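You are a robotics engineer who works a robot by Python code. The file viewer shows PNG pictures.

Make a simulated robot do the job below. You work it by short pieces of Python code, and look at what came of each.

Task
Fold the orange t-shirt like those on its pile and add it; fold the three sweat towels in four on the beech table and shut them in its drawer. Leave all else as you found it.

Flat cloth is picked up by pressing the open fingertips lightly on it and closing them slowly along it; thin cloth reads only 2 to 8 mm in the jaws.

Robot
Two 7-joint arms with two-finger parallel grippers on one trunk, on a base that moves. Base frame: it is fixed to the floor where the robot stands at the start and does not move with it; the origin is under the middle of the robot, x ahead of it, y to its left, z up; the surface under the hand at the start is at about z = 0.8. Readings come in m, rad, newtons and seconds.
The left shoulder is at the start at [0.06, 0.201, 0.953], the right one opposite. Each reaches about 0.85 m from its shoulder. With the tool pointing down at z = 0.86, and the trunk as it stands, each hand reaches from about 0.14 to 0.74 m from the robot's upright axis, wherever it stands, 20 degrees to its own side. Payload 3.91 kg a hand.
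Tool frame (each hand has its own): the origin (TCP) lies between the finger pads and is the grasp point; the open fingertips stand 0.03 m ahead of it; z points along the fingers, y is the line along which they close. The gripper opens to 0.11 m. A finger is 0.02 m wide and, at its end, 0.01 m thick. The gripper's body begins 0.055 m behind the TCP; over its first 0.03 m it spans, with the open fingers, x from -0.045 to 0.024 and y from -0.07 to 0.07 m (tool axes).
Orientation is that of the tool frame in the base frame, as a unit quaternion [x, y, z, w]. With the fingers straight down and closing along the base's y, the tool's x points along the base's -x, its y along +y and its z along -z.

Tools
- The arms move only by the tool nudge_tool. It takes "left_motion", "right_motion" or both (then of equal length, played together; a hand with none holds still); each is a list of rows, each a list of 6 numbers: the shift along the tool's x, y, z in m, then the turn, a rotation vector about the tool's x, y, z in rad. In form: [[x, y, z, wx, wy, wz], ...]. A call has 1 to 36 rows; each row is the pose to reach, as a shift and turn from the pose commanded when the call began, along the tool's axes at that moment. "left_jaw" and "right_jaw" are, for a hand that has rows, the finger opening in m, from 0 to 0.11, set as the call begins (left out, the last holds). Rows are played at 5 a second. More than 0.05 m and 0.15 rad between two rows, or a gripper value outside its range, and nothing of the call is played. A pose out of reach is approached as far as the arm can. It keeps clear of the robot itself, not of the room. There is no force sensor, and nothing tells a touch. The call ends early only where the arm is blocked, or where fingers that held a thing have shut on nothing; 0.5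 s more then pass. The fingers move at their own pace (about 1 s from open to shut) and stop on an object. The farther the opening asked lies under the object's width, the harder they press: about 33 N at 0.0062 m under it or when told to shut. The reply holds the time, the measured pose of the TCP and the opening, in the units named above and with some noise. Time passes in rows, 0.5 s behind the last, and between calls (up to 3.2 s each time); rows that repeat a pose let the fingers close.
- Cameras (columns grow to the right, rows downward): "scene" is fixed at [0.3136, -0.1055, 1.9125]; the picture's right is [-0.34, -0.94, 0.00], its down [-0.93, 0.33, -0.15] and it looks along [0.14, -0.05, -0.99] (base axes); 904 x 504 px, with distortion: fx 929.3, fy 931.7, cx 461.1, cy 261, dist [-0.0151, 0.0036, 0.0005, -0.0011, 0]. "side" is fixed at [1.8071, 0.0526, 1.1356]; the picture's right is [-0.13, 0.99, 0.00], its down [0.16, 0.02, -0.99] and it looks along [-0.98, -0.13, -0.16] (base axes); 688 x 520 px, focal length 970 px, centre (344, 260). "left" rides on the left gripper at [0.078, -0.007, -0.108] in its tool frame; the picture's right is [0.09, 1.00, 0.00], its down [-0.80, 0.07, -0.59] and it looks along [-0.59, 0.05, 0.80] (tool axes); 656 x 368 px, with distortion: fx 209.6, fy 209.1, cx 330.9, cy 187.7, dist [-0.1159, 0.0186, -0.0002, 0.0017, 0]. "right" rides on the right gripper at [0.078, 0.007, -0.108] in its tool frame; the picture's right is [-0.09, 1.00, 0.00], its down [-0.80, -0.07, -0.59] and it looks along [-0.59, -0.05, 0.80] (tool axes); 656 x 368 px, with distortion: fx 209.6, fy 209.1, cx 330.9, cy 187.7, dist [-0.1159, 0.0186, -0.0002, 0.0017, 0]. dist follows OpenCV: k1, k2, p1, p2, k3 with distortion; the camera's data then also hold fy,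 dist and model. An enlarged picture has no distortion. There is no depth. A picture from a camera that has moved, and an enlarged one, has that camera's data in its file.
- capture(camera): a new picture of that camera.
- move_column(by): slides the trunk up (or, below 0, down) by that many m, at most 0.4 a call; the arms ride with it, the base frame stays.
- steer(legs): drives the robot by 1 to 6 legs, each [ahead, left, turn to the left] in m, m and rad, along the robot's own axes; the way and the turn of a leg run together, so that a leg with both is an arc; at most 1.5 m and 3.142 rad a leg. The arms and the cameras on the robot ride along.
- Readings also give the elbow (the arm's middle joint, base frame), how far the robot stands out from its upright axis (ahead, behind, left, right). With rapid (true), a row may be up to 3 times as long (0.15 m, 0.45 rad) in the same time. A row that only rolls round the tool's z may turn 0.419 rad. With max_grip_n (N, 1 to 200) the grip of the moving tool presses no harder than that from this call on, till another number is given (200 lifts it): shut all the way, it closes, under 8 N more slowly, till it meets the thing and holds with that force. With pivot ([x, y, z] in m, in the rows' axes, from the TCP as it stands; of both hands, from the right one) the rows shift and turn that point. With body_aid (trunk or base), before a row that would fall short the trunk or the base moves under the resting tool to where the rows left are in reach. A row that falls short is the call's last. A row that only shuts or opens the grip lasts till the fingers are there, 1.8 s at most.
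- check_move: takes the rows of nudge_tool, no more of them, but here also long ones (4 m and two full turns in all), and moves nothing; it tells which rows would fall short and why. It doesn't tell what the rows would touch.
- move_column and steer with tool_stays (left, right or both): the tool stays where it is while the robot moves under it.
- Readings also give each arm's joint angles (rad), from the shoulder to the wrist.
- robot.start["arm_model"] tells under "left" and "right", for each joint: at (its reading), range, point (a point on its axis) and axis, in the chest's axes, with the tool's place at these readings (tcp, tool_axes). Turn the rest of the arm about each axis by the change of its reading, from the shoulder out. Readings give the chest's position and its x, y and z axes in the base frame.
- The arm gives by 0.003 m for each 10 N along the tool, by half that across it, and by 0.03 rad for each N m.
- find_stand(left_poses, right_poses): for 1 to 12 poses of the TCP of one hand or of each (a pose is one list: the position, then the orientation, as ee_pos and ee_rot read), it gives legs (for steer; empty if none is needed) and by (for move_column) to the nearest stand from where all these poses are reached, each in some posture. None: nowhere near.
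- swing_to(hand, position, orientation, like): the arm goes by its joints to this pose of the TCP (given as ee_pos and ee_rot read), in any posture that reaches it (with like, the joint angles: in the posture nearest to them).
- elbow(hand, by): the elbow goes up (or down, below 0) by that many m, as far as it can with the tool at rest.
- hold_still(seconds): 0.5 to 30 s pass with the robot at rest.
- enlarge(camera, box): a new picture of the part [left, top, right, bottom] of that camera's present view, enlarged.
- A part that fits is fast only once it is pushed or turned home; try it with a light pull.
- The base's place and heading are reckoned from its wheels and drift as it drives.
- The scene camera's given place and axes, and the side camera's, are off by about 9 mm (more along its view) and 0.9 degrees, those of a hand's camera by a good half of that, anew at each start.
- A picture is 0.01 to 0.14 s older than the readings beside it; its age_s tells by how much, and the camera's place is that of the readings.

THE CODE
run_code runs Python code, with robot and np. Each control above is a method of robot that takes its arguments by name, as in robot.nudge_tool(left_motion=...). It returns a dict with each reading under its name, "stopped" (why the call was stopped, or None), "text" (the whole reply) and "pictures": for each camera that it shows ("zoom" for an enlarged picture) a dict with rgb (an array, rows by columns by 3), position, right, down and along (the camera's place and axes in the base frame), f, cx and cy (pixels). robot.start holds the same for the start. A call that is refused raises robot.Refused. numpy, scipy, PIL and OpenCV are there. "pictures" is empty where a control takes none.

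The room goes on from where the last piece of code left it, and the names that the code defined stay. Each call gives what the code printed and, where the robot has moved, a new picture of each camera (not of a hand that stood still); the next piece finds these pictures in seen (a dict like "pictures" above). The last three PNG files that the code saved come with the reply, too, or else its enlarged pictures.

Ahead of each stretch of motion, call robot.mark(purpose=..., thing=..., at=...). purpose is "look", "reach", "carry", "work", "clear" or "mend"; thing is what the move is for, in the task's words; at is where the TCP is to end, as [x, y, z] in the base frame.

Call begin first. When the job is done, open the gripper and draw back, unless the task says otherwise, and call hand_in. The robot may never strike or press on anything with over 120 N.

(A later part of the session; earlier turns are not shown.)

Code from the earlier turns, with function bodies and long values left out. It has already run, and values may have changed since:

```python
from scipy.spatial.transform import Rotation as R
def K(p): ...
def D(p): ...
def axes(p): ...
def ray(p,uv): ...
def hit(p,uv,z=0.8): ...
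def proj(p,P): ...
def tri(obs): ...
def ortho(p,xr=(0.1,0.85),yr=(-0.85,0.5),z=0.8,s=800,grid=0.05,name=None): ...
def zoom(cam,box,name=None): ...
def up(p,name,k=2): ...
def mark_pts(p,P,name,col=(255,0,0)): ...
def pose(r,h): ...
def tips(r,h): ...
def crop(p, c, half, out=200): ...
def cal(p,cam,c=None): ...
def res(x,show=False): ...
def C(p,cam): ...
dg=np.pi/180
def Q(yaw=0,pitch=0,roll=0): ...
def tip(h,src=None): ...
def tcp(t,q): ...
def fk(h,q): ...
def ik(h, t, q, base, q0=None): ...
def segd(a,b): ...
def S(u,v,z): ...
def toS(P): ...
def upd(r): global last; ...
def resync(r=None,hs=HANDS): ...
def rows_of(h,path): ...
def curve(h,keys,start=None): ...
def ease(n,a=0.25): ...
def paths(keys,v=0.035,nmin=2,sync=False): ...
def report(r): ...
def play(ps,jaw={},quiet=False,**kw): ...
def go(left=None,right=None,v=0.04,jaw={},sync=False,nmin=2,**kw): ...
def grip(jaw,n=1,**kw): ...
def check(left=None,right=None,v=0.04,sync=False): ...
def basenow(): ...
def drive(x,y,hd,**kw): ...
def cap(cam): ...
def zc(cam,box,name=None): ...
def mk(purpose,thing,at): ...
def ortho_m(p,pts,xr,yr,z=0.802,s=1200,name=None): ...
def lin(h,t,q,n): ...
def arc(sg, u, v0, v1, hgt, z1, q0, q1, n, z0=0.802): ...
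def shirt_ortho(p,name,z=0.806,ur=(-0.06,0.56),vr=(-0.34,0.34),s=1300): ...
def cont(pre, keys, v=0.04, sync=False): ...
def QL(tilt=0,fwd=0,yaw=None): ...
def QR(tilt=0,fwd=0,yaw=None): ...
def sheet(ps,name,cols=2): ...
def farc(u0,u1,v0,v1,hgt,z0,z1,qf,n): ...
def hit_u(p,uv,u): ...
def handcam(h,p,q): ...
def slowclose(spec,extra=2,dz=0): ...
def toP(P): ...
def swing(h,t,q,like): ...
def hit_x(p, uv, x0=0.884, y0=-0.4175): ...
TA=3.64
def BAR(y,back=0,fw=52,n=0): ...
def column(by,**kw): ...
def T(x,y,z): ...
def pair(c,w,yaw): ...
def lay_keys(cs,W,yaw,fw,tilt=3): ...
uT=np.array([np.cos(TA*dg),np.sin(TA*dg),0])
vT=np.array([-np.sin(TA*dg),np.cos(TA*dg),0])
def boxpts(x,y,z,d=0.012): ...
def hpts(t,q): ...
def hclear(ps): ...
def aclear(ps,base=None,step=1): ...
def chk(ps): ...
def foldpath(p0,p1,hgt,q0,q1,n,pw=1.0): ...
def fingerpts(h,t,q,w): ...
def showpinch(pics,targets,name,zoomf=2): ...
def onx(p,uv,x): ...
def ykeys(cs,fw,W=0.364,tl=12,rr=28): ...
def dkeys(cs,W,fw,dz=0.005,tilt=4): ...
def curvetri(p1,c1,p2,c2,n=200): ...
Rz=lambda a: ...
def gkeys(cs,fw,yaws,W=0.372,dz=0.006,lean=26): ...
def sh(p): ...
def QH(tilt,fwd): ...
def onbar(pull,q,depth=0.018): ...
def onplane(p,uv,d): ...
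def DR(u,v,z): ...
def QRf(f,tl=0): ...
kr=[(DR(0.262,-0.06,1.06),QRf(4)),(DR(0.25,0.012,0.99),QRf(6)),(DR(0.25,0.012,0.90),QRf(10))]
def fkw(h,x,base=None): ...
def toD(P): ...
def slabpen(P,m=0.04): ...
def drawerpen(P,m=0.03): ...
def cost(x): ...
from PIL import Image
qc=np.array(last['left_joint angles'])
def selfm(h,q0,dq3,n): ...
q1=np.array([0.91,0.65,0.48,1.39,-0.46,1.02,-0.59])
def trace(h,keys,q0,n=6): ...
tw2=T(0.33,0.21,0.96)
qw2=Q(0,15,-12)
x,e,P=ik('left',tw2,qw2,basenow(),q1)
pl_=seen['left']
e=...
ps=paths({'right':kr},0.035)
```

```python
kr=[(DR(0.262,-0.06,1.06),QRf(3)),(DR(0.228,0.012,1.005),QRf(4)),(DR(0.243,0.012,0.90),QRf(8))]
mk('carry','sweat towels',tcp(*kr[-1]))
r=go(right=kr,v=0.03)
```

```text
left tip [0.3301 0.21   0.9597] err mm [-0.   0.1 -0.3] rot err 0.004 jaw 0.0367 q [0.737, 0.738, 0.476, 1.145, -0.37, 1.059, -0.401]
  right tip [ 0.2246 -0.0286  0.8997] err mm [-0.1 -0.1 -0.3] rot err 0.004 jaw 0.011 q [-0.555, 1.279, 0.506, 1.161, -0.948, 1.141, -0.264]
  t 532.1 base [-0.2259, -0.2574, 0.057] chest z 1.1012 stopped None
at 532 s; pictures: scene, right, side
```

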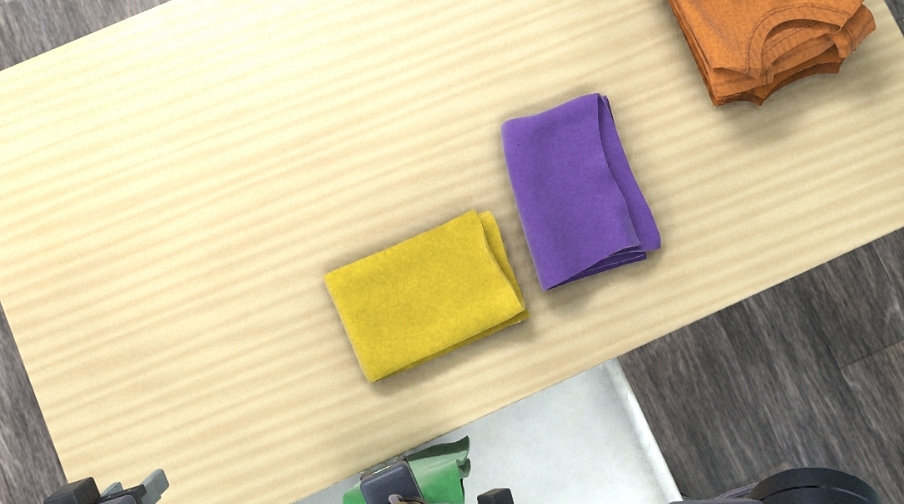

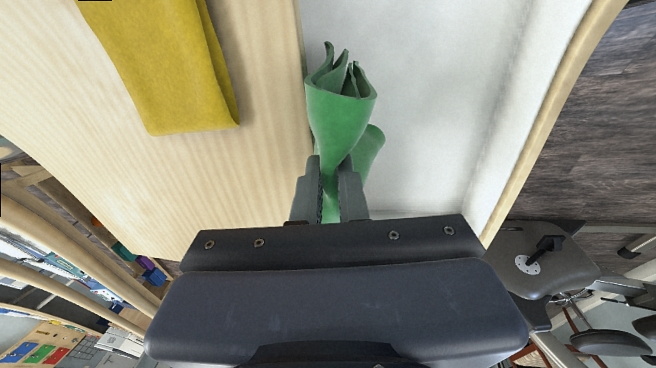

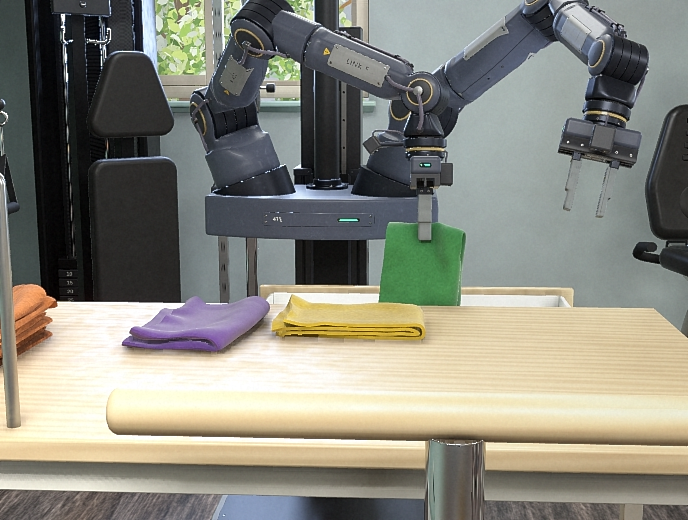

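```python
za=zc('scene',[400,400,580,504],'a.png');zb=zc('right',[270,10,430,170],'b.png')
pr2=cap('right');Image.fromarray(pr2['rgb']).resize((1640,920),Image.LANCZOS).save('c.png')
print(za['rgb'].shape,zb['rgb'].shape)
```

```text
(506, 904, 3) (373, 656, 3)
at 533 s; pictures: a.png, b.png, c.png
```

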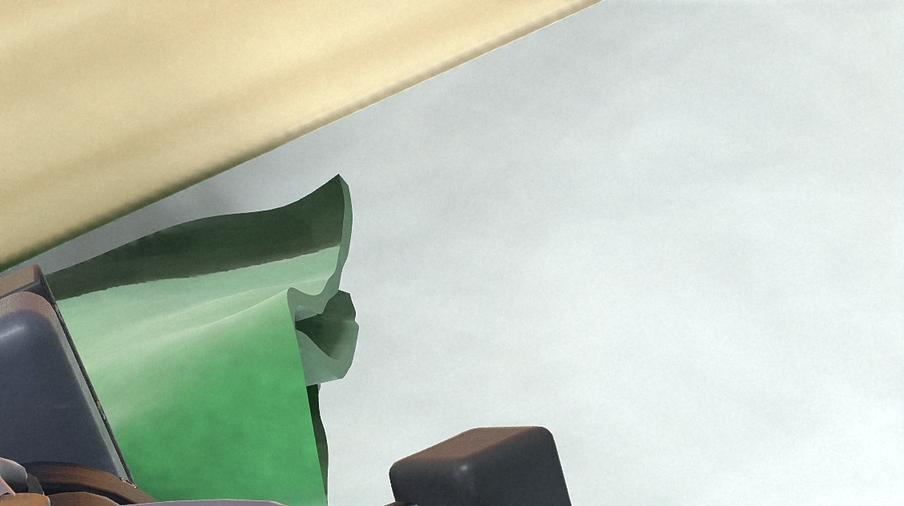

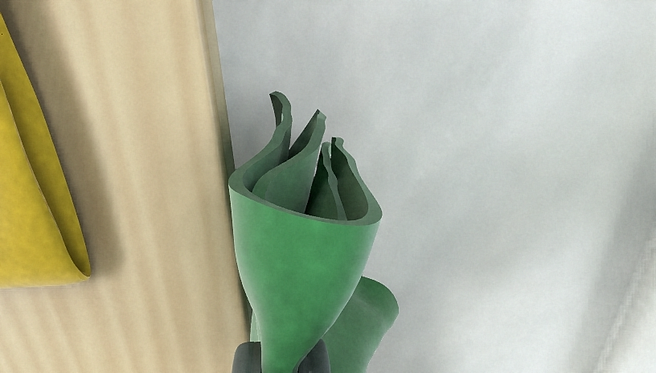

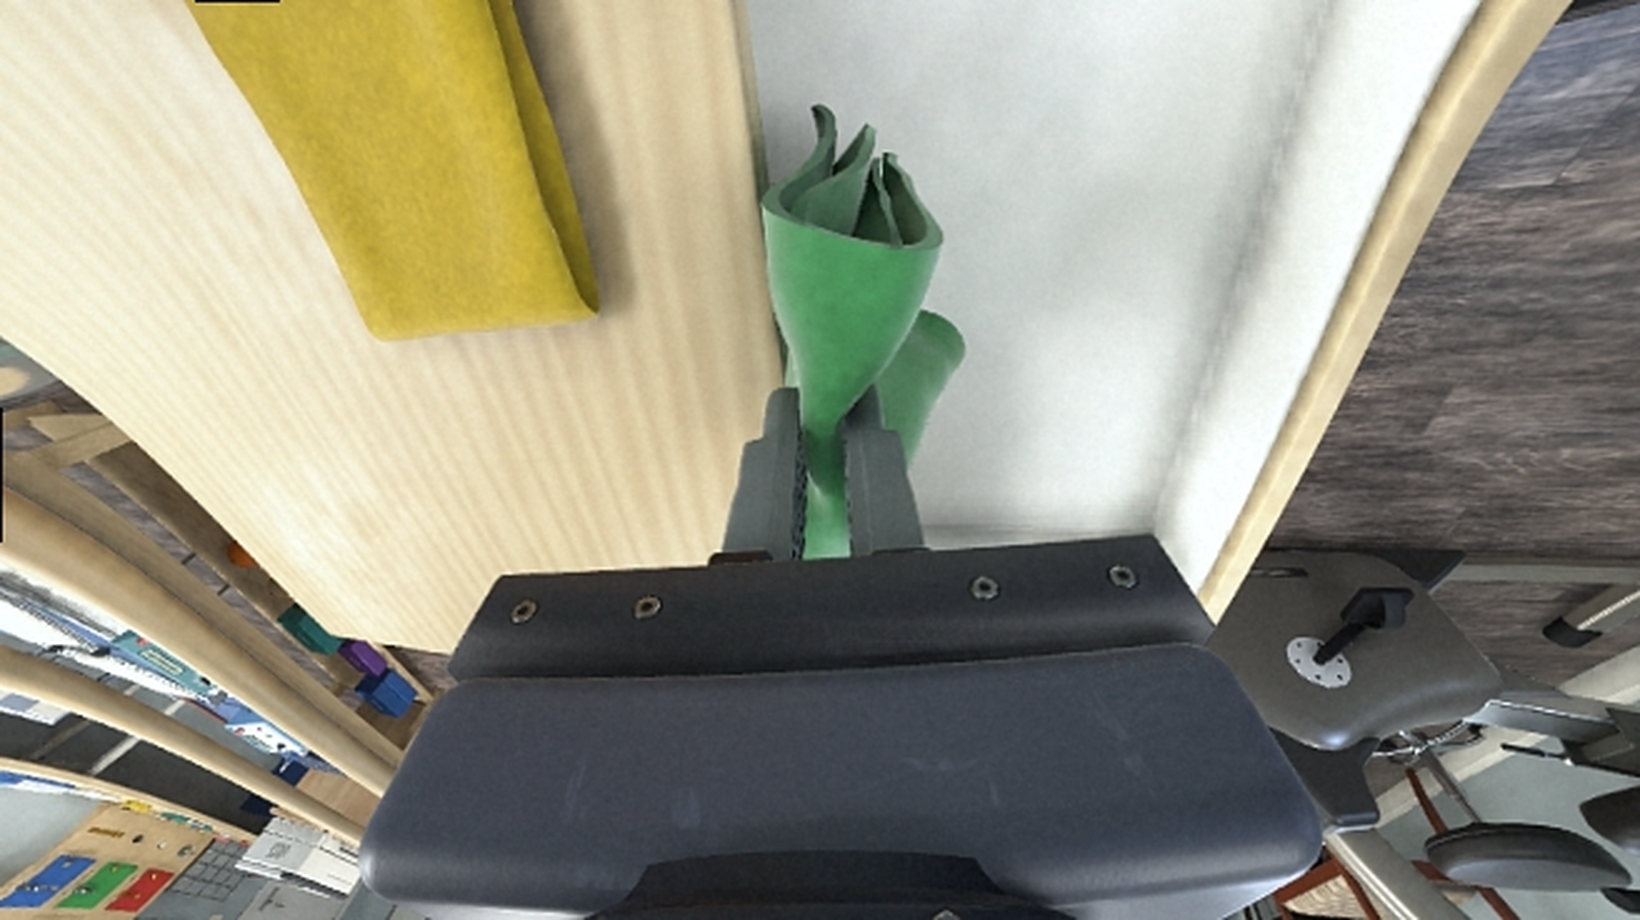

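```python
def onplane(p,uv,n,P0):
    d=ray(p,uv);o=np.array(p['position']);return o+d*(((P0-o)@n)/(d@n))[:,None]
k=lambda a:(np.array(a,float)+0.5)/2.5-0.5
print(toD(onplane(pr2,k([(1320,35),(1275,160),(1235,290),(1165,500)]),uT,DR(0,0,0))).round(3))
print(toD(onplane(pr2,k([(930,527),(1140,530)]),vT,DR(0,0.265,0))).round(3))
print('rim',toD(hit(pr2,k([(1480,5),(1340,300),(1200,590)]),0.77)).round(3))
X,e=tri([(sh(za),(339,175)),(zb,(272,93))]);print(toD([X]).round(3),e)
X,e=tri([(sh(za),(340,291)),(zb,(319,110))]);print(toD([X]).round(3),e)
```

```text
[[-0.    -0.095  0.684]
 [-0.    -0.033  0.678]
 [-0.     0.048  0.677]
 [-0.     0.229  0.681]]
[[0.2   0.265 0.681]
 [0.011 0.265 0.68 ]]
rim [[-0.    -0.094  0.77 ]
 [-0.001  0.021  0.77 ]
 [ 0.001  0.242  0.77 ]]
[[ 0.269 -0.071  0.707]] [array([-1.3,  0.9]), array([-0.1, -0.6])]
[[ 0.241 -0.059  0.693]] [array([-1.2,  1.1]), array([-0.1, -0.6])]
at 533 s; pictures: none, as the robot has not moved
```

```python
k1=[(DR(0.243,.012,.886),QRf(9)),(DR(0.205,.012,.868),QRf(13)),(DR(0.165,.012,.842),QRf(16))]
k2=[(DR(0.12,.012,.785),QRf(16)),(DR(0.075,.012,.712),QRf(10))]
k3=[(DR(0.045,.012,.724),QRf(3)),(DR(0.045,.0,.80),QRf(0))]
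p1=paths({'right':k1},0.016);pa=cont(cont(p1,{'right':k2},0.02),{'right':k3},0.02);chk(pa);aclear(pa,step=5)
for t,q in pa['right'][-14:]:
    H=toD(hpts(t,q));m=(H[:,0]<0.004)&(H[:,0]>-0.035);print(toD([t]).round(3),'over panel',(H[m,2].min()-0.77).round(3) if m.any() else None, 'min u low',H[H[:,2]<0.775,0].min().round(3) if (H[:,2]<0.775).any() else None)
mk('carry','sweat towels',tcp(*k2[-1]))
r=play(p1)
zb=zc('right',[230,10,490,230],'b.png')
```

```text
29 rows every row is in reach
[(0, np.float64(0.269), np.float64(0.0)), (5, np.float64(0.269), np.float64(0.0)), (10, np.float64(0.236), np.float64(0.0)), (15, np.float64(0.221), np.float64(0.0)), (20, np.float64(0.23), np.float64(0.0)), (25, np.float64(0.223), np.float64(0.0)), (28, np.float64(0.208), np.float64(0.0))]
{'left': array([ 0.72,  0.76,  0.47,  1.11, -0.38,  1.07, -0.4 ]), 'right': array([-0.64,  1.35,  0.51,  1.63, -1.06,  0.86,  0.24])}
[[0.116 0.012 0.78 ]] over panel 0.24 min u low 0.083
[[0.106 0.012 0.764]] over panel 0.2 min u low 0.069
[[0.095 0.012 0.747]] over panel 0.067 min u low 0.054
[[0.085 0.012 0.731]] over panel 0.03 min u low 0.043
[[0.079 0.012 0.719]] over panel 0.02 min u low 0.035
[[0.075 0.012 0.712]] over panel 0.014 min u low 0.029
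[[0.066 0.012 0.714]] over panel 0.017 min u low 0.022
[[0.051 0.013 0.718]] over panel 0.026 min u low 0.011
[[0.045 0.012 0.726]] over panel 0.038 min u low 0.008
[[0.045 0.01  0.738]] over panel 0.05 min u low 0.009
[[0.045 0.007 0.753]] over panel 0.066 min u low 0.009
[[0.045 0.004 0.772]] over panel 0.086 min u low 0.01
[[0.045 0.002 0.79 ]] over panel 0.104 min u low None
[[ 0.045 -0.     0.8  ]] over panel 0.115 min u low None
  left tip [0.3301 0.21   0.9596] err mm [-0.   0.1 -0.4] rot err 0.004 jaw 0.0367 q [0.735, 0.738, 0.476, 1.145, -0.37, 1.059, -0.401]
  right tip [ 0.1471 -0.0336  0.8421] err mm [ 0.1 -0.1  0.1] rot err 0.001 jaw 0.011 q [-0.719, 1.26, 0.353, 1.496, -1.131, 0.881, 0.176]
  t 535.6 base [-0.2259, -0.2575, 0.057] chest z 1.1012 stopped None
at 536 s; pictures: scene, right, side, b.png
```

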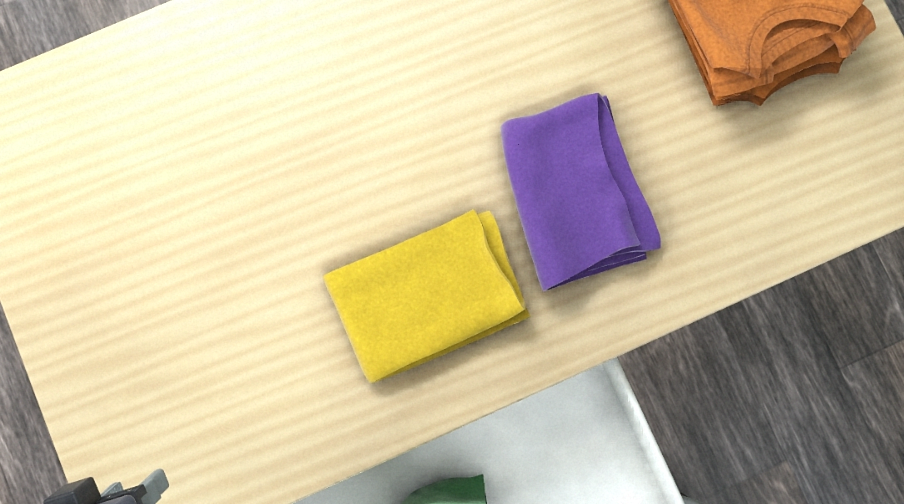

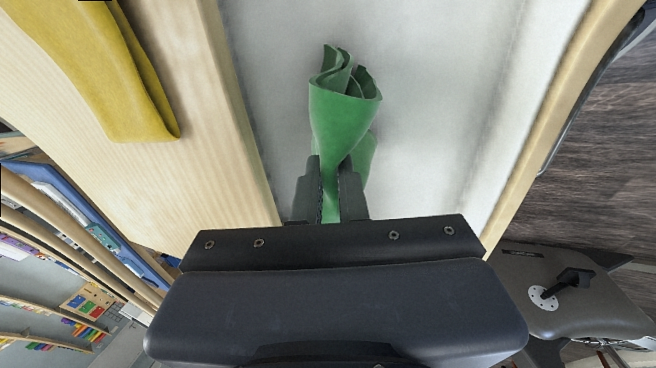

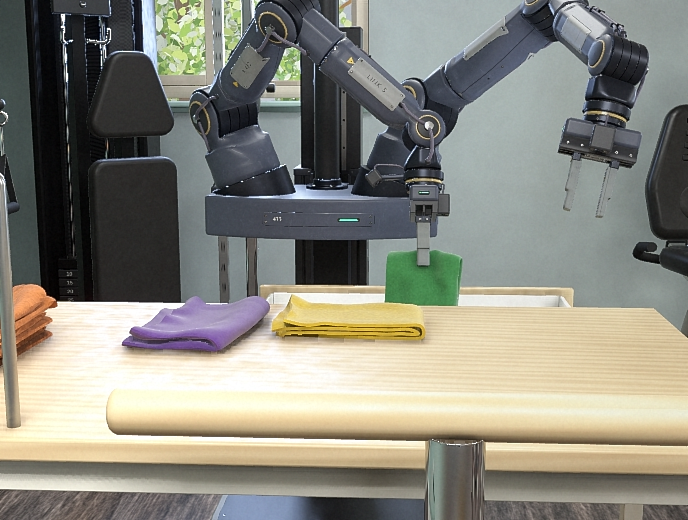

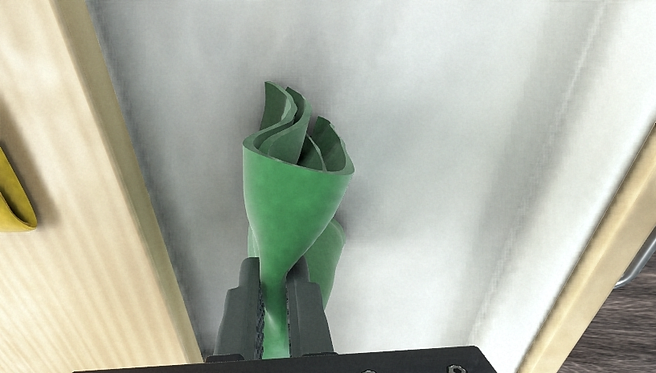

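```python
za=zc('scene',[380,440,520,504],'a.png');zb=zc('right',[290,25,410,115],'b.png')
print(toD(hit(zb,[(0,0)],0.68)))
zl=cap('left');Image.fromarray(zl['rgb']).save('c.png')
```

```text
[[ 0.2901 -0.1017  0.68  ]]
at 536 s; pictures: a.png, b.png, c.png
```

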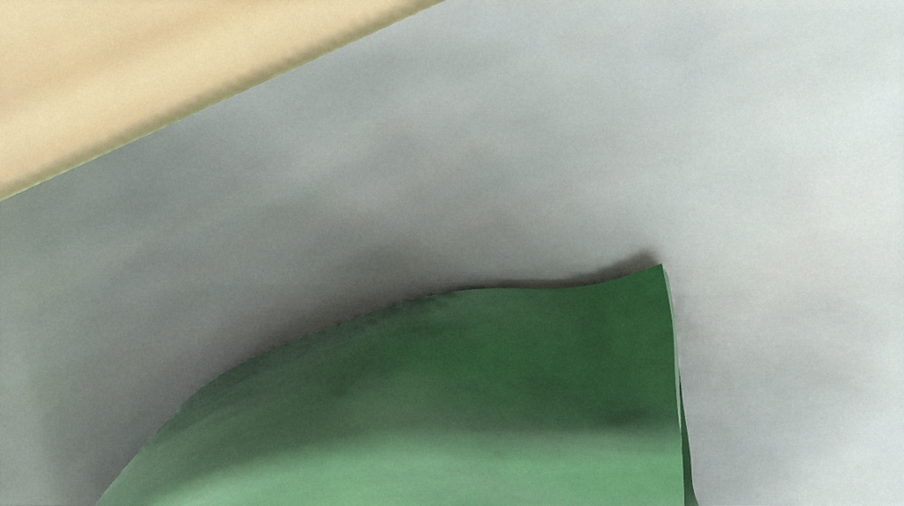

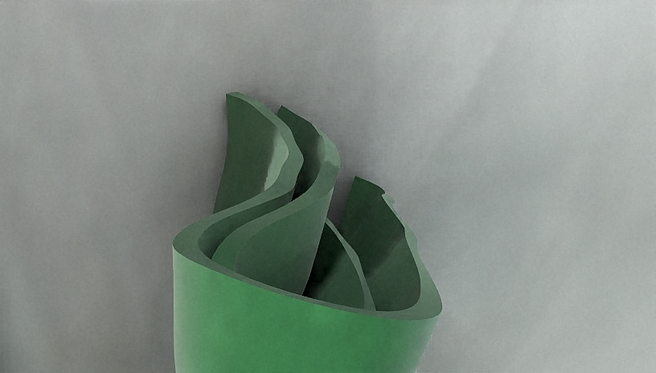

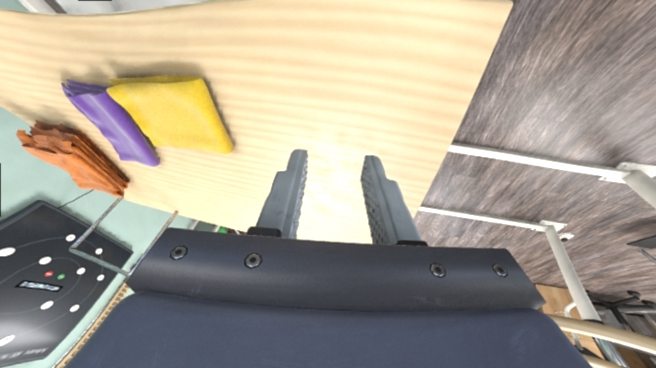

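```python
print(toD(hit(sh(za),[(661,265),(450,292),(220,372),(100,500)],0.685)).round(3))
print(toD(hit(zb,[(227,95),(280,108),(356,178),(385,195)],0.683)).round(3))
print(tri([(sh(za),(661,265)),(zb,(227,95))]))
```

```text
[[ 0.216 -0.071  0.685]
 [ 0.228 -0.03   0.685]
 [ 0.232  0.018  0.685]
 [ 0.219  0.05   0.685]]
[[ 0.212 -0.069  0.683]
 [ 0.194 -0.064  0.683]
 [ 0.169 -0.042  0.683]
 [ 0.159 -0.037  0.683]]
(array([ 0.2022, -0.1119,  0.672 ]), [array([-4. ,  2.3]), array([-0.3, -2.9])])
at 536 s; pictures: none, as the robot has not moved
```

```python
Qv=lambda p,r=0,y=0: Q(TA+y,p,r)
for u,v_,p_,r_ in [(0.24,0.13,18,0),(0.24,0.16,18,5),(0.24,0.13,18,-8),(0.24,0.10,18,-8),(0.24,0.16,22,10),(0.24,0.2,22,15),(0.22,0.13,18,0)]:
    x,e,P=ik('right',DR(u,v_,0.712),Qv(p_,r_),basenow(),[-0.3,1.3,0.3,0.8,-1.0,0.9,-1.2]);H=toD(hpts(DR(u,v_,0.712),Qv(p_,r_)));m=(H[:,2]>0.75)&(H[:,2]<0.81)
    print(u,v_,p_,r_,np.round(x,2),round(e,4),'max u at table level',H[m,0].max().round(3))
zb=zc('right',[150,0,330,240],'b.png')
```

```text
0.24 0.13 18 0 [-0.88  1.94  0.19  0.39 -0.78  1.    1.25] 0.0 max u at table level 0.257
0.24 0.16 18 5 [-0.93  2.01  0.03  0.24 -0.52  0.97  1.16] 0.0005 max u at table level 0.259
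0.24 0.13 18 -8 [-0.95  2.01  0.    0.23 -0.58  1.16  1.21] 0.0144 max u at table level 0.26
0.24 0.1 18 -8 [-0.89  1.97  0.2   0.33 -0.83  1.15  1.26] 0.0 max u at table level 0.26
0.24 0.16 22 10 [-0.93  1.88  0.01  0.56 -0.64  0.7   1.32] 0.0 max u at table level 0.255
0.24 0.2 22 15 [-0.91  2.01  0.23  0.3  -0.79  0.76  1.23] 0.0 max u at table level 0.258
0.22 0.13 18 0 [-0.92  1.88  0.1   0.52 -0.71  0.94  1.32] 0.0 max u at table level 0.237
at 536 s; pictures: b.png
```

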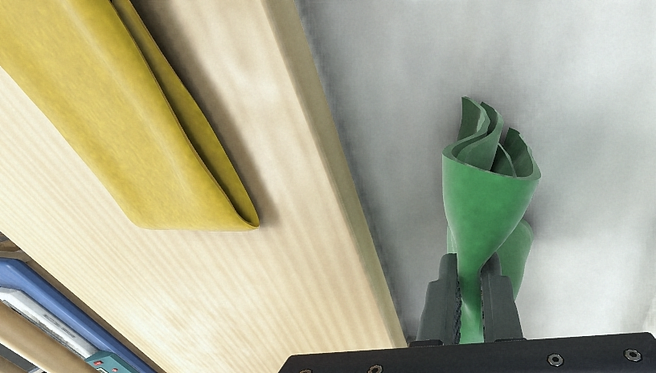

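```python
ka=[(DR(0.168,0.0,0.895),Qv(0,0,80)*R.from_rotvec([0,0,0])),(DR(0.15,-0.05,0.91),Qv(0,0,40)),(DR(0.115,-0.085,0.90),Qv(1,0,0))]
ka[0]=(ka[0][0],R.from_rotvec(-vT*9*dg)*Qv(0,0,82))
kb=[(DR(0.115,-0.078,0.884),Qv(1,0)),(DR(0.114,-0.04,0.866),Qv(1,-3)),(DR(0.112,0.0,0.84),Qv(1,-5))]
kc=[(DR(0.10,0.09,0.782),Qv(1,-6)),(DR(0.087,0.165,0.712),Qv(1,-5))]
kd=[(DR(0.087,0.195,0.724),Qv(1,3)),(DR(0.10,0.19,0.80),Qv(1,8))]
pa=paths({'right':ka},0.025);pb=cont(pa,{'right':kb},0.016);pc=cont(pb,{'right':kc},0.022);pd=cont(pc,{'right':kd},0.02)
print(len(pa['right']),len(pb['right']),len(pc['right']),len(pd['right']))
chk(pd);aclear(pd,step=4);print(hclear(pd).min())
B=R.from_euler('z',basenow()[2])
for i,(t,q) in enumerate(pd['right']):
    H=B.inv().apply(hpts(t,q)-[basenow()[0],basenow()[1],0])
    d=np.linalg.norm(np.maximum(0,np.c_[H[:,0]-0.205,np.abs(H[:,1])-0.235,np.maximum(0.87-H[:,2],H[:,2]-0.96)]),axis=1).min()
    if i%2==0: print(i,toD([t]).round(3),round(d,3))
```

```text
21 31 43 51
51 rows every row is in reach
[(0, np.float64(0.237), np.float64(0.0)), (4, np.float64(0.253), np.float64(0.0)), (8, np.float64(0.273), np.float64(0.0)), (12, np.float64(0.287), np.float64(0.0)), (16, np.float64(0.282), np.float64(0.0)), (20, np.float64(0.276), np.float64(0.0)), (24, np.float64(0.261), np.float64(0.0)), (28, np.float64(0.238), np.float64(0.0)), (32, np.float64(0.226), np.float64(0.0)), (36, np.float64(0.203), np.float64(0.0)), (40, np.float64(0.187), np.float64(0.0)), (44, np.float64(0.17), np.float64(0.001)), (48, np.float64(0.169), np.float64(0.0)), (50, np.float64(0.171), np.float64(0.0))]
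{'left': array([ 0.72,  0.76,  0.47,  1.11, -0.38,  1.07, -0.4 ]), 'right': array([-1.07,  1.66,  0.05,  0.71, -0.2 ,  0.96,  1.19])}
0.111
0 [[0.166 0.01  0.853]] 0.079
2 [[0.168 0.004 0.886]] 0.093
4 [[ 0.167 -0.006  0.899]] 0.099
6 [[ 0.164 -0.02   0.905]] 0.1
8 [[ 0.158 -0.033  0.908]] 0.102
10 [[ 0.152 -0.046  0.91 ]] 0.104
12 [[ 0.146 -0.057  0.91 ]] 0.096
14 [[ 0.137 -0.067  0.908]] 0.087
16 [[ 0.127 -0.076  0.905]] 0.078
18 [[ 0.12  -0.082  0.902]] 0.073
20 [[ 0.115 -0.085  0.9  ]] 0.069
22 [[ 0.115 -0.08   0.886]] 0.057
24 [[ 0.115 -0.059  0.874]] 0.045
26 [[ 0.114 -0.034  0.862]] 0.036
28 [[ 0.113 -0.012  0.848]] 0.027
30 [[ 0.112 -0.     0.84 ]] 0.025
32 [[0.11  0.019 0.83 ]] 0.022
34 [[0.105 0.054 0.808]] 0.017
36 [[0.1   0.088 0.783]] 0.029
38 [[0.095 0.121 0.756]] 0.058
40 [[0.09  0.15  0.728]] 0.087
42 [[0.087 0.165 0.712]] 0.099
44 [[0.087 0.188 0.717]] 0.107
46 [[0.088 0.195 0.735]] 0.104
48 [[0.094 0.193 0.77 ]] 0.099
50 [[0.1  0.19 0.8 ]] 0.092
at 536 s; pictures: scene, side
```

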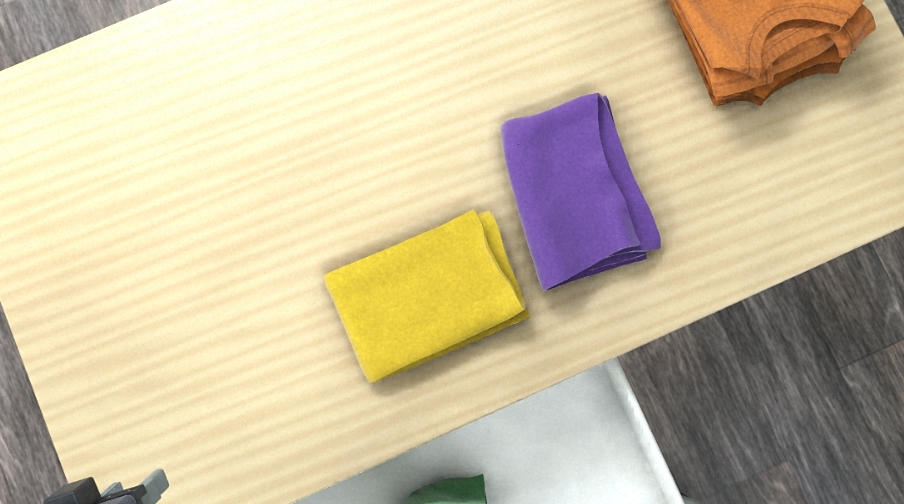

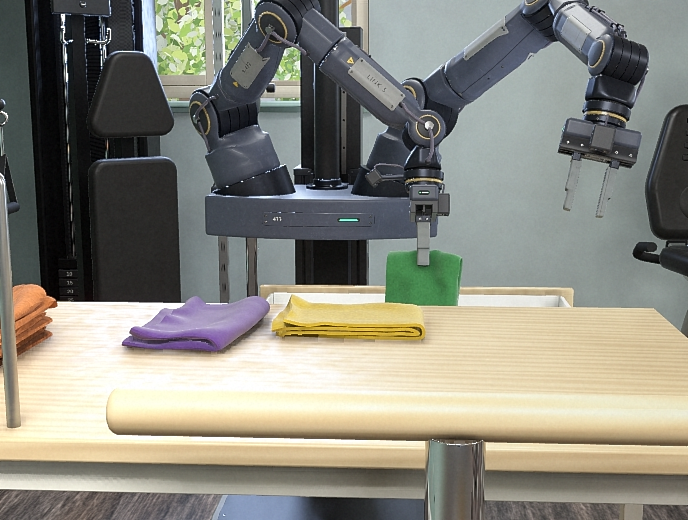

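```python
mk('mend','sweat towels',tcp(*ka[-1]))
r=play(pa)
zb=zc('right',[230,0,430,200],'b.png')
```

```text
left tip [0.3301 0.2099 0.9597] err mm [-0.  -0.  -0.3] rot err 0.004 jaw 0.0367 q [0.737, 0.742, 0.476, 1.145, -0.372, 1.056, -0.403]
  right tip [ 0.1033 -0.1338  0.9001] err mm [ 0.2 -0.1  0.1] rot err 0.005 jaw 0.0114 q [-0.672, 0.923, 0.223, 1.789, -0.611, 0.805, 1.33]
  t 540.6 base [-0.2259, -0.2575, 0.057] chest z 1.1028 stopped None
at 541 s; pictures: scene, right, side, b.png
```

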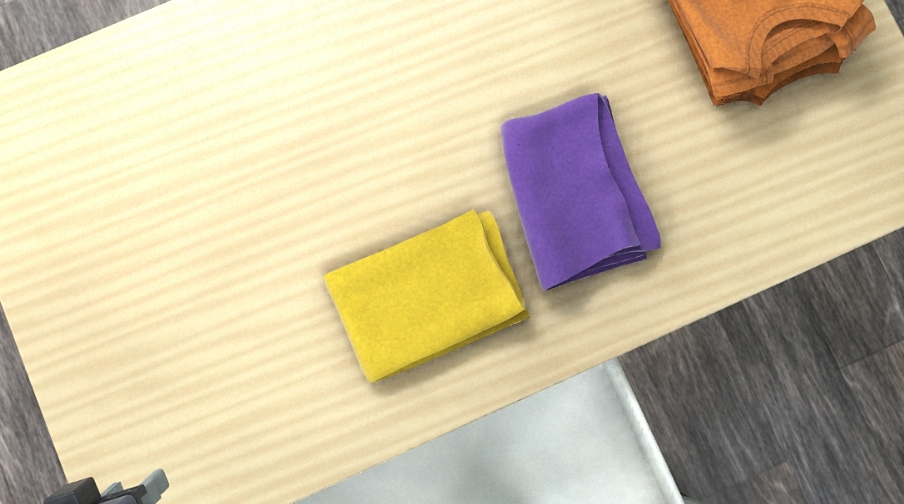

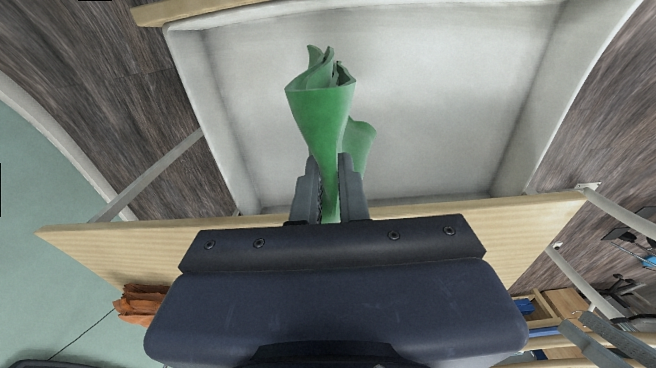

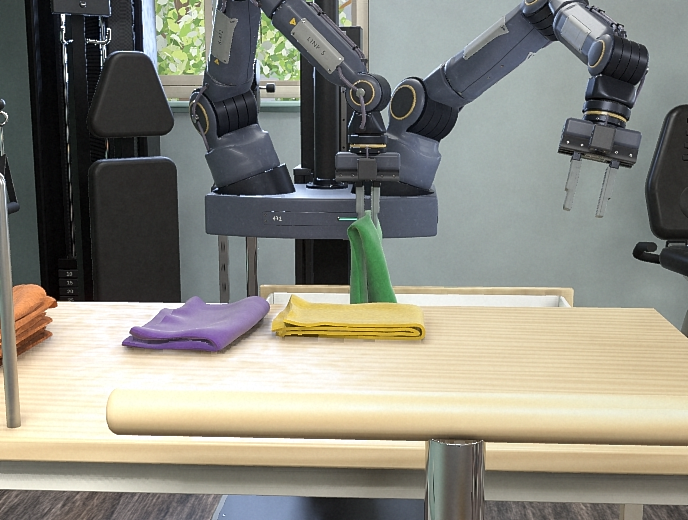

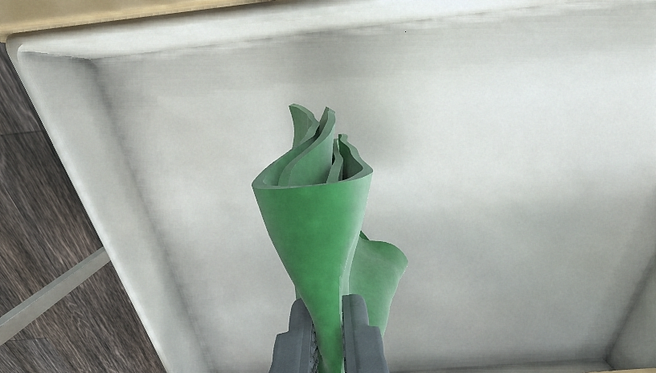

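```python
pr3=C(seen['right'],'right')
print('floor corners',toD(hit(pr3,[(203,31),(261,208),(490,194),(565,3)],0.68)).round(3))
print('tail',toD(hit(zb,[(290,105),(327,108),(341,135),(400,250),(362,233)],0.70)).round(3))
kb=[(DR(0.115,-0.078,0.884),Qv(1,0)),(DR(0.114,-0.035,0.867),Qv(1,-4)),(DR(0.112,0.025,0.838),Qv(1,-7))]
pb=paths({'right':kb},0.018);chk(pb)
mk('carry','sweat towels',tcp(DR(0.087,0.18,0.712),Qv(1,-5)))
r=play(pb)
zb=zc('right',[230,0,430,200],'b.png')
```

```text
floor corners [[-0.004 -0.264  0.68 ]
 [ 0.351 -0.272  0.68 ]
 [ 0.36   0.278  0.68 ]
 [-0.001  0.268  0.68 ]]
tail [[ 0.037 -0.11   0.7  ]
 [ 0.042 -0.08   0.7  ]
 [ 0.061 -0.07   0.7  ]
 [ 0.166 -0.017  0.7  ]
 [ 0.146 -0.056  0.7  ]]
10 rows every row is in reach
  left tip [0.3301 0.2099 0.9597] err mm [-0.  -0.  -0.3] rot err 0.004 jaw 0.0367 q [0.735, 0.74, 0.476, 1.147, -0.372, 1.056, -0.401]
  right tip [ 0.0931 -0.0243  0.8383] err mm [-0.  -0.4  0.3] rot err 0.005 jaw 0.0114 q [-0.86, 1.316, 0.216, 1.309, -0.586, 1.011, 1.384]
  t 544.3 base [-0.2259, -0.2575, 0.057] chest z 1.1022 stopped None
at 544 s; pictures: scene, right, side, b.png
```

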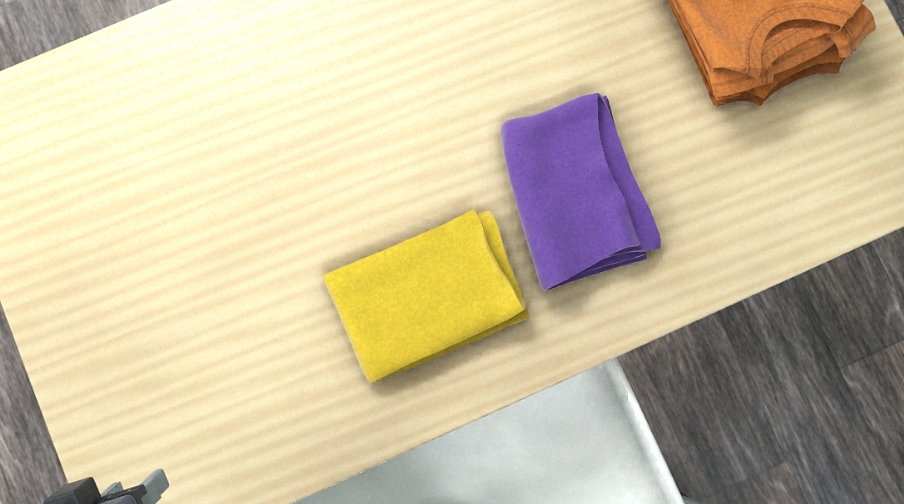

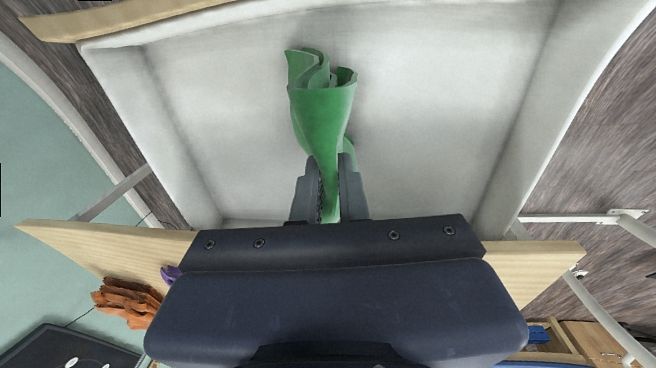

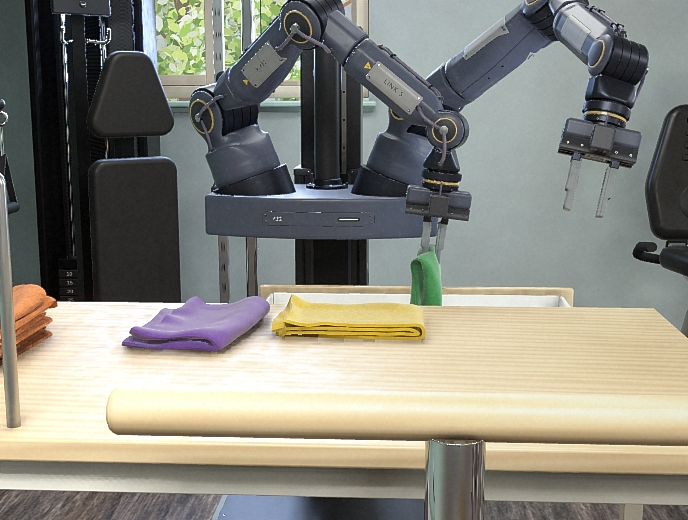

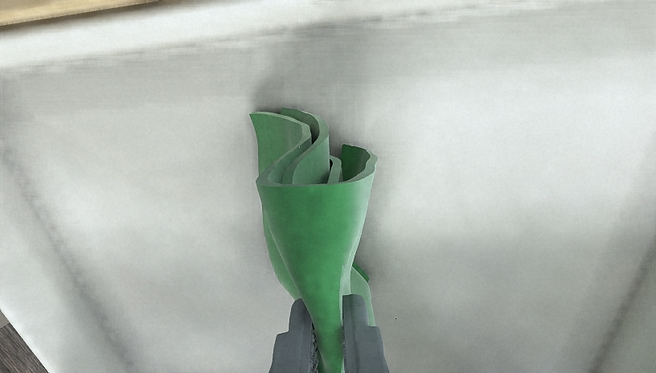

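```python
print('tail',toD(hit(zb,[(250,115),(280,108),(342,145),(368,278),(353,263),(275,275)],0.683)).round(3))
zc_=zc('right',[310,110,390,190],'a.png')
zs=zc('side',[380,220,480,320],'b.png')
```

```text
tail [[ 0.036 -0.045  0.683]
 [ 0.034 -0.022  0.683]
 [ 0.06   0.021  0.683]
 [ 0.168  0.037  0.683]
 [ 0.153  0.024  0.683]
 [ 0.162 -0.051  0.683]]
at 545 s; pictures: a.png, b.png
```

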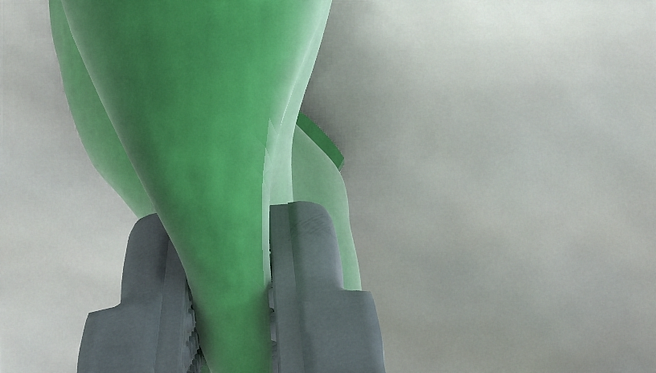

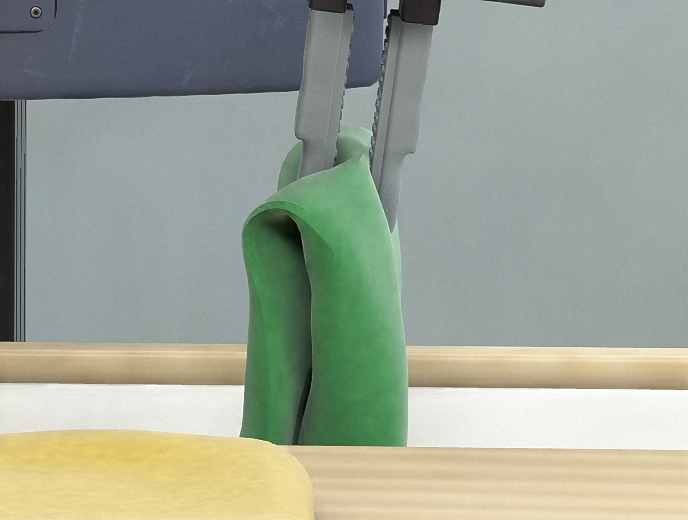

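```python
ka=[(DR(0.12,0.028,0.885),Qv(2,-3)),(DR(0.13,0.04,0.903),Qv(3,2)),(DR(0.135,0.043,0.897),Qv(4,5))]
kb=[(DR(0.135,0.036,0.881),Qv(4,6)),(DR(0.135,0.0,0.864),Qv(4,8)),(DR(0.135,-0.05,0.838),Qv(4,10))]
kc=[(DR(0.135,-0.13,0.782),Qv(2,10)),(DR(0.135,-0.2,0.712),Qv(0,8))]
kd=[(DR(0.135,-0.225,0.724),Qv(0,2)),(DR(0.15,-0.215,0.80),Qv(0,0))]
pa=paths({'right':[ka[0],ka[1]]},0.02);pb=cont(pa,{'right':kb},0.018);pc=cont(pb,{'right':kc},0.022);pd=cont(pc,{'right':kd},0.02)
print(len(pa['right']),len(pb['right']),len(pc['right']),len(pd['right']))
chk(pd);aclear(pd,step=4)
def slabd(t,q):
    B=R.from_euler('z',basenow()[2]);H=B.inv().apply(hpts(t,q)-[basenow()[0],basenow()[1],0])
    return np.linalg.norm(np.maximum(0,np.c_[H[:,0]-0.205,np.abs(H[:,1])-0.235,np.maximum(0.87-H[:,2],H[:,2]-0.96)]),axis=1).min()
for i,(t,q) in enumerate(pd['right']):
    H=toD(hpts(t,q));m=H[:,2]<0.76
    if i%2==0: print(i,toD([t]).round(3),round(slabd(t,q),3),H[m,1].min().round(3) if m.any() else '')
```

```text
5 15 26 34
34 rows every row is in reach
[(0, np.float64(0.219), np.float64(0.0)), (4, np.float64(0.22), np.float64(0.0)), (8, np.float64(0.249), np.float64(0.0)), (12, np.float64(0.286), np.float64(0.0)), (16, np.float64(0.309), np.float64(0.0)), (20, np.float64(0.359), np.float64(0.0)), (24, np.float64(0.388), np.float64(0.0)), (28, np.float64(0.388), np.float64(0.0)), (32, np.float64(0.393), np.float64(0.0)), (33, np.float64(0.392), np.float64(0.0))]
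{'left': array([ 0.72,  0.76,  0.47,  1.11, -0.38,  1.07, -0.4 ]), 'right': array([-0.43,  1.  , -0.  ,  1.95, -0.77,  0.46,  1.16])}
0 [[0.113 0.025 0.849]] 0.027 
2 [[0.119 0.028 0.883]] 0.053 
4 [[0.13  0.04  0.903]] 0.073 
6 [[0.134 0.038 0.886]] 0.059 
8 [[0.135 0.019 0.871]] 0.049 
10 [[ 0.135 -0.01   0.859]] 0.044 
12 [[ 0.135 -0.036  0.846]] 0.042 
14 [[ 0.135 -0.05   0.838]] 0.042 
16 [[ 0.135 -0.07   0.826]] 0.042 
18 [[ 0.135 -0.105  0.802]] 0.043 
20 [[ 0.135 -0.139  0.775]] 0.046 
22 [[ 0.135 -0.171  0.744]] 0.049 -0.208
24 [[ 0.135 -0.194  0.719]] 0.051 -0.235
26 [[ 0.135 -0.208  0.714]] 0.051 -0.248
28 [[ 0.136 -0.225  0.729]] 0.052 -0.261
30 [[ 0.141 -0.224  0.756]] 0.057 -0.259
32 [[ 0.148 -0.218  0.79 ]] 0.064
at 545 s; pictures: scene, side
```

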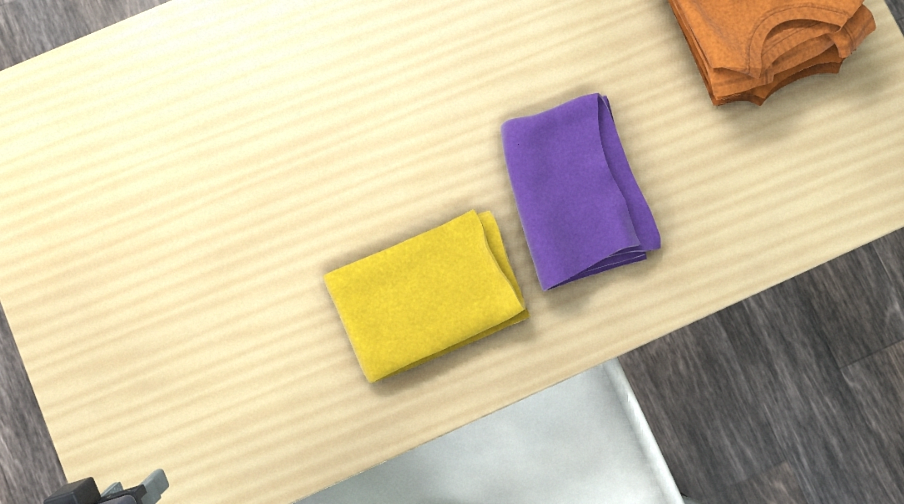

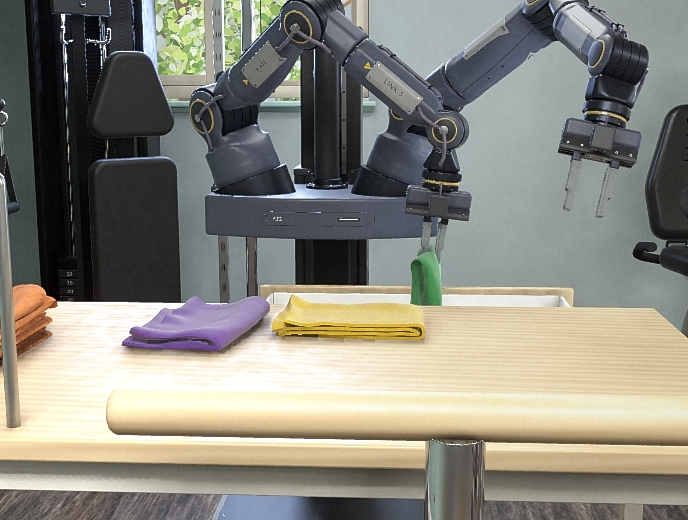

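```python
ka=[(DR(0.12,0.032,0.882),Qv(2,-2)),(DR(0.13,0.055,0.902),Qv(3,5))]
kb=[(DR(0.133,0.048,0.882),Qv(4,6)),(DR(0.133,-0.005,0.865),Qv(4,9)),(DR(0.133,-0.055,0.84),Qv(4,10))]
pa=paths({'right':ka},0.018);pa['right']+= [pa['right'][-1]]*1
pb=cont(pa,{'right':kb},0.02)
mk('mend','sweat towels',tcp(*kb[-1]))
r=play(pb)
zb=zc('right',[230,0,430,200],'b.png');zs=zc('side',[330,220,450,320],'a.png')
```

```text
left tip [0.3301 0.21   0.9596] err mm [-0.   0.1 -0.4] rot err 0.004 jaw 0.0367 q [0.737, 0.74, 0.476, 1.145, -0.37, 1.058, -0.403]
  right tip [ 0.1195 -0.1027  0.8403] err mm [ 0.5 -0.2  0.3] rot err 0.006 jaw 0.0112 q [-0.661, 1.051, 0.138, 1.805, -0.709, 0.459, 1.372]
  t 548.4 base [-0.2259, -0.2574, 0.057] chest z 1.102 stopped None
at 549 s; pictures: scene, right, side, b.png, a.png
```

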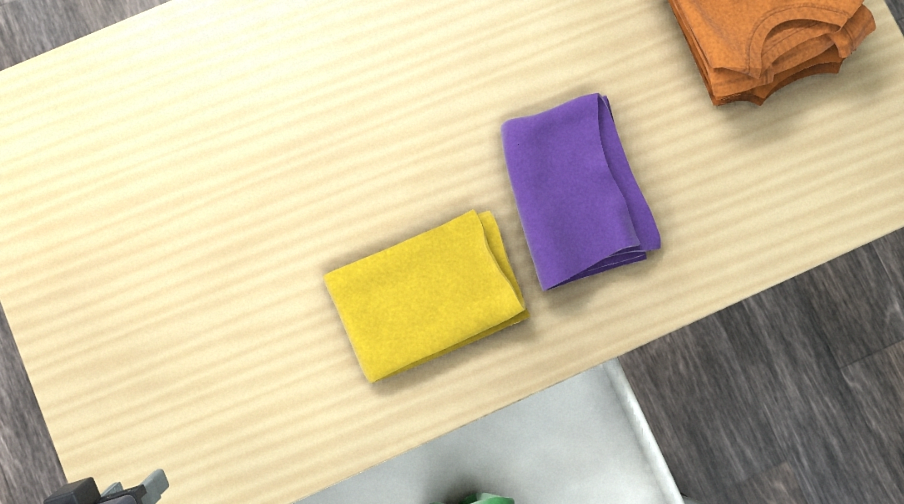

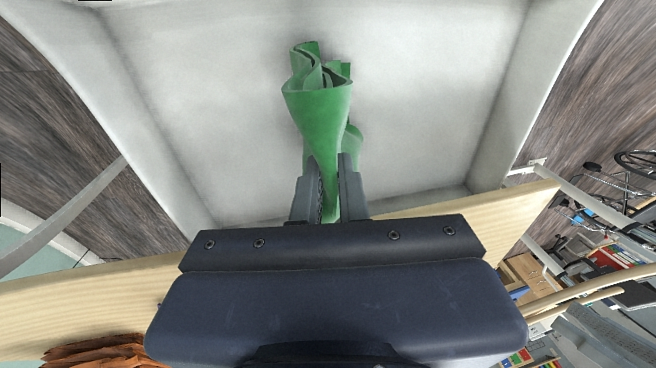

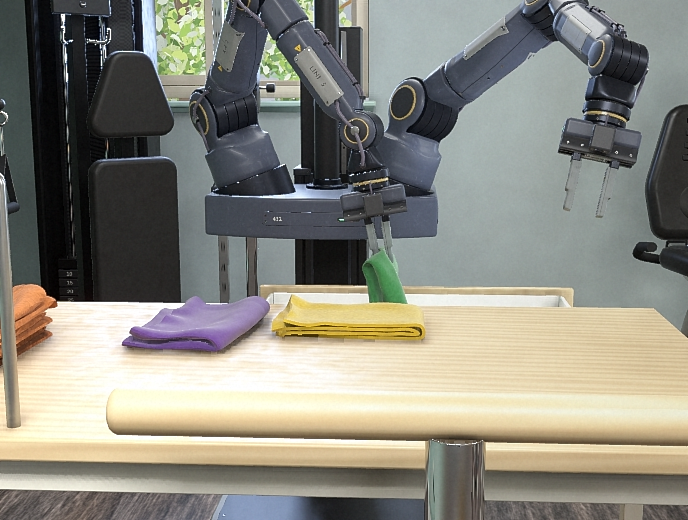

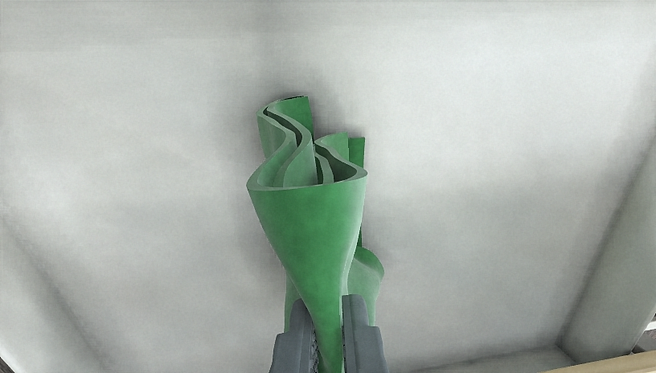

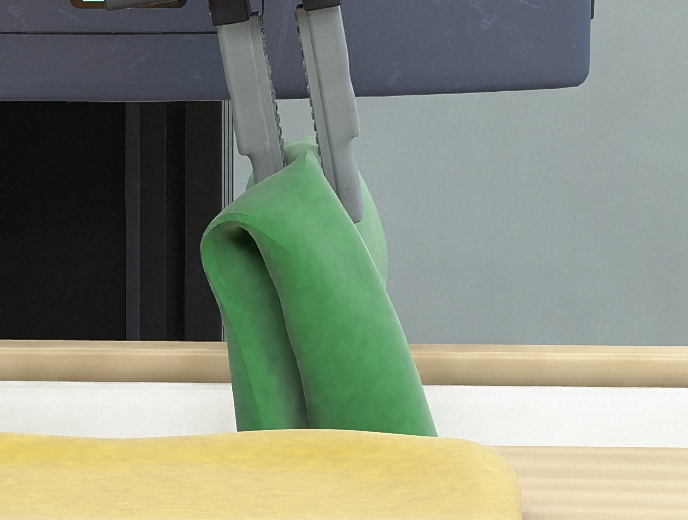

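```python
print('tail',toD(hit(zb,[(308,97),(345,133),(364,138),(360,245),(383,270)],0.683)).round(3))
za=zc('scene',[410,460,530,504],'a.png');zc_=zc('right',[290,25,380,115],'b.png')
```

```text
tail [[ 0.059 -0.036  0.683]
 [ 0.082 -0.011  0.683]
 [ 0.087  0.004  0.683]
 [ 0.17  -0.001  0.683]
 [ 0.199  0.021  0.683]]
at 549 s; pictures: a.png, b.png
```

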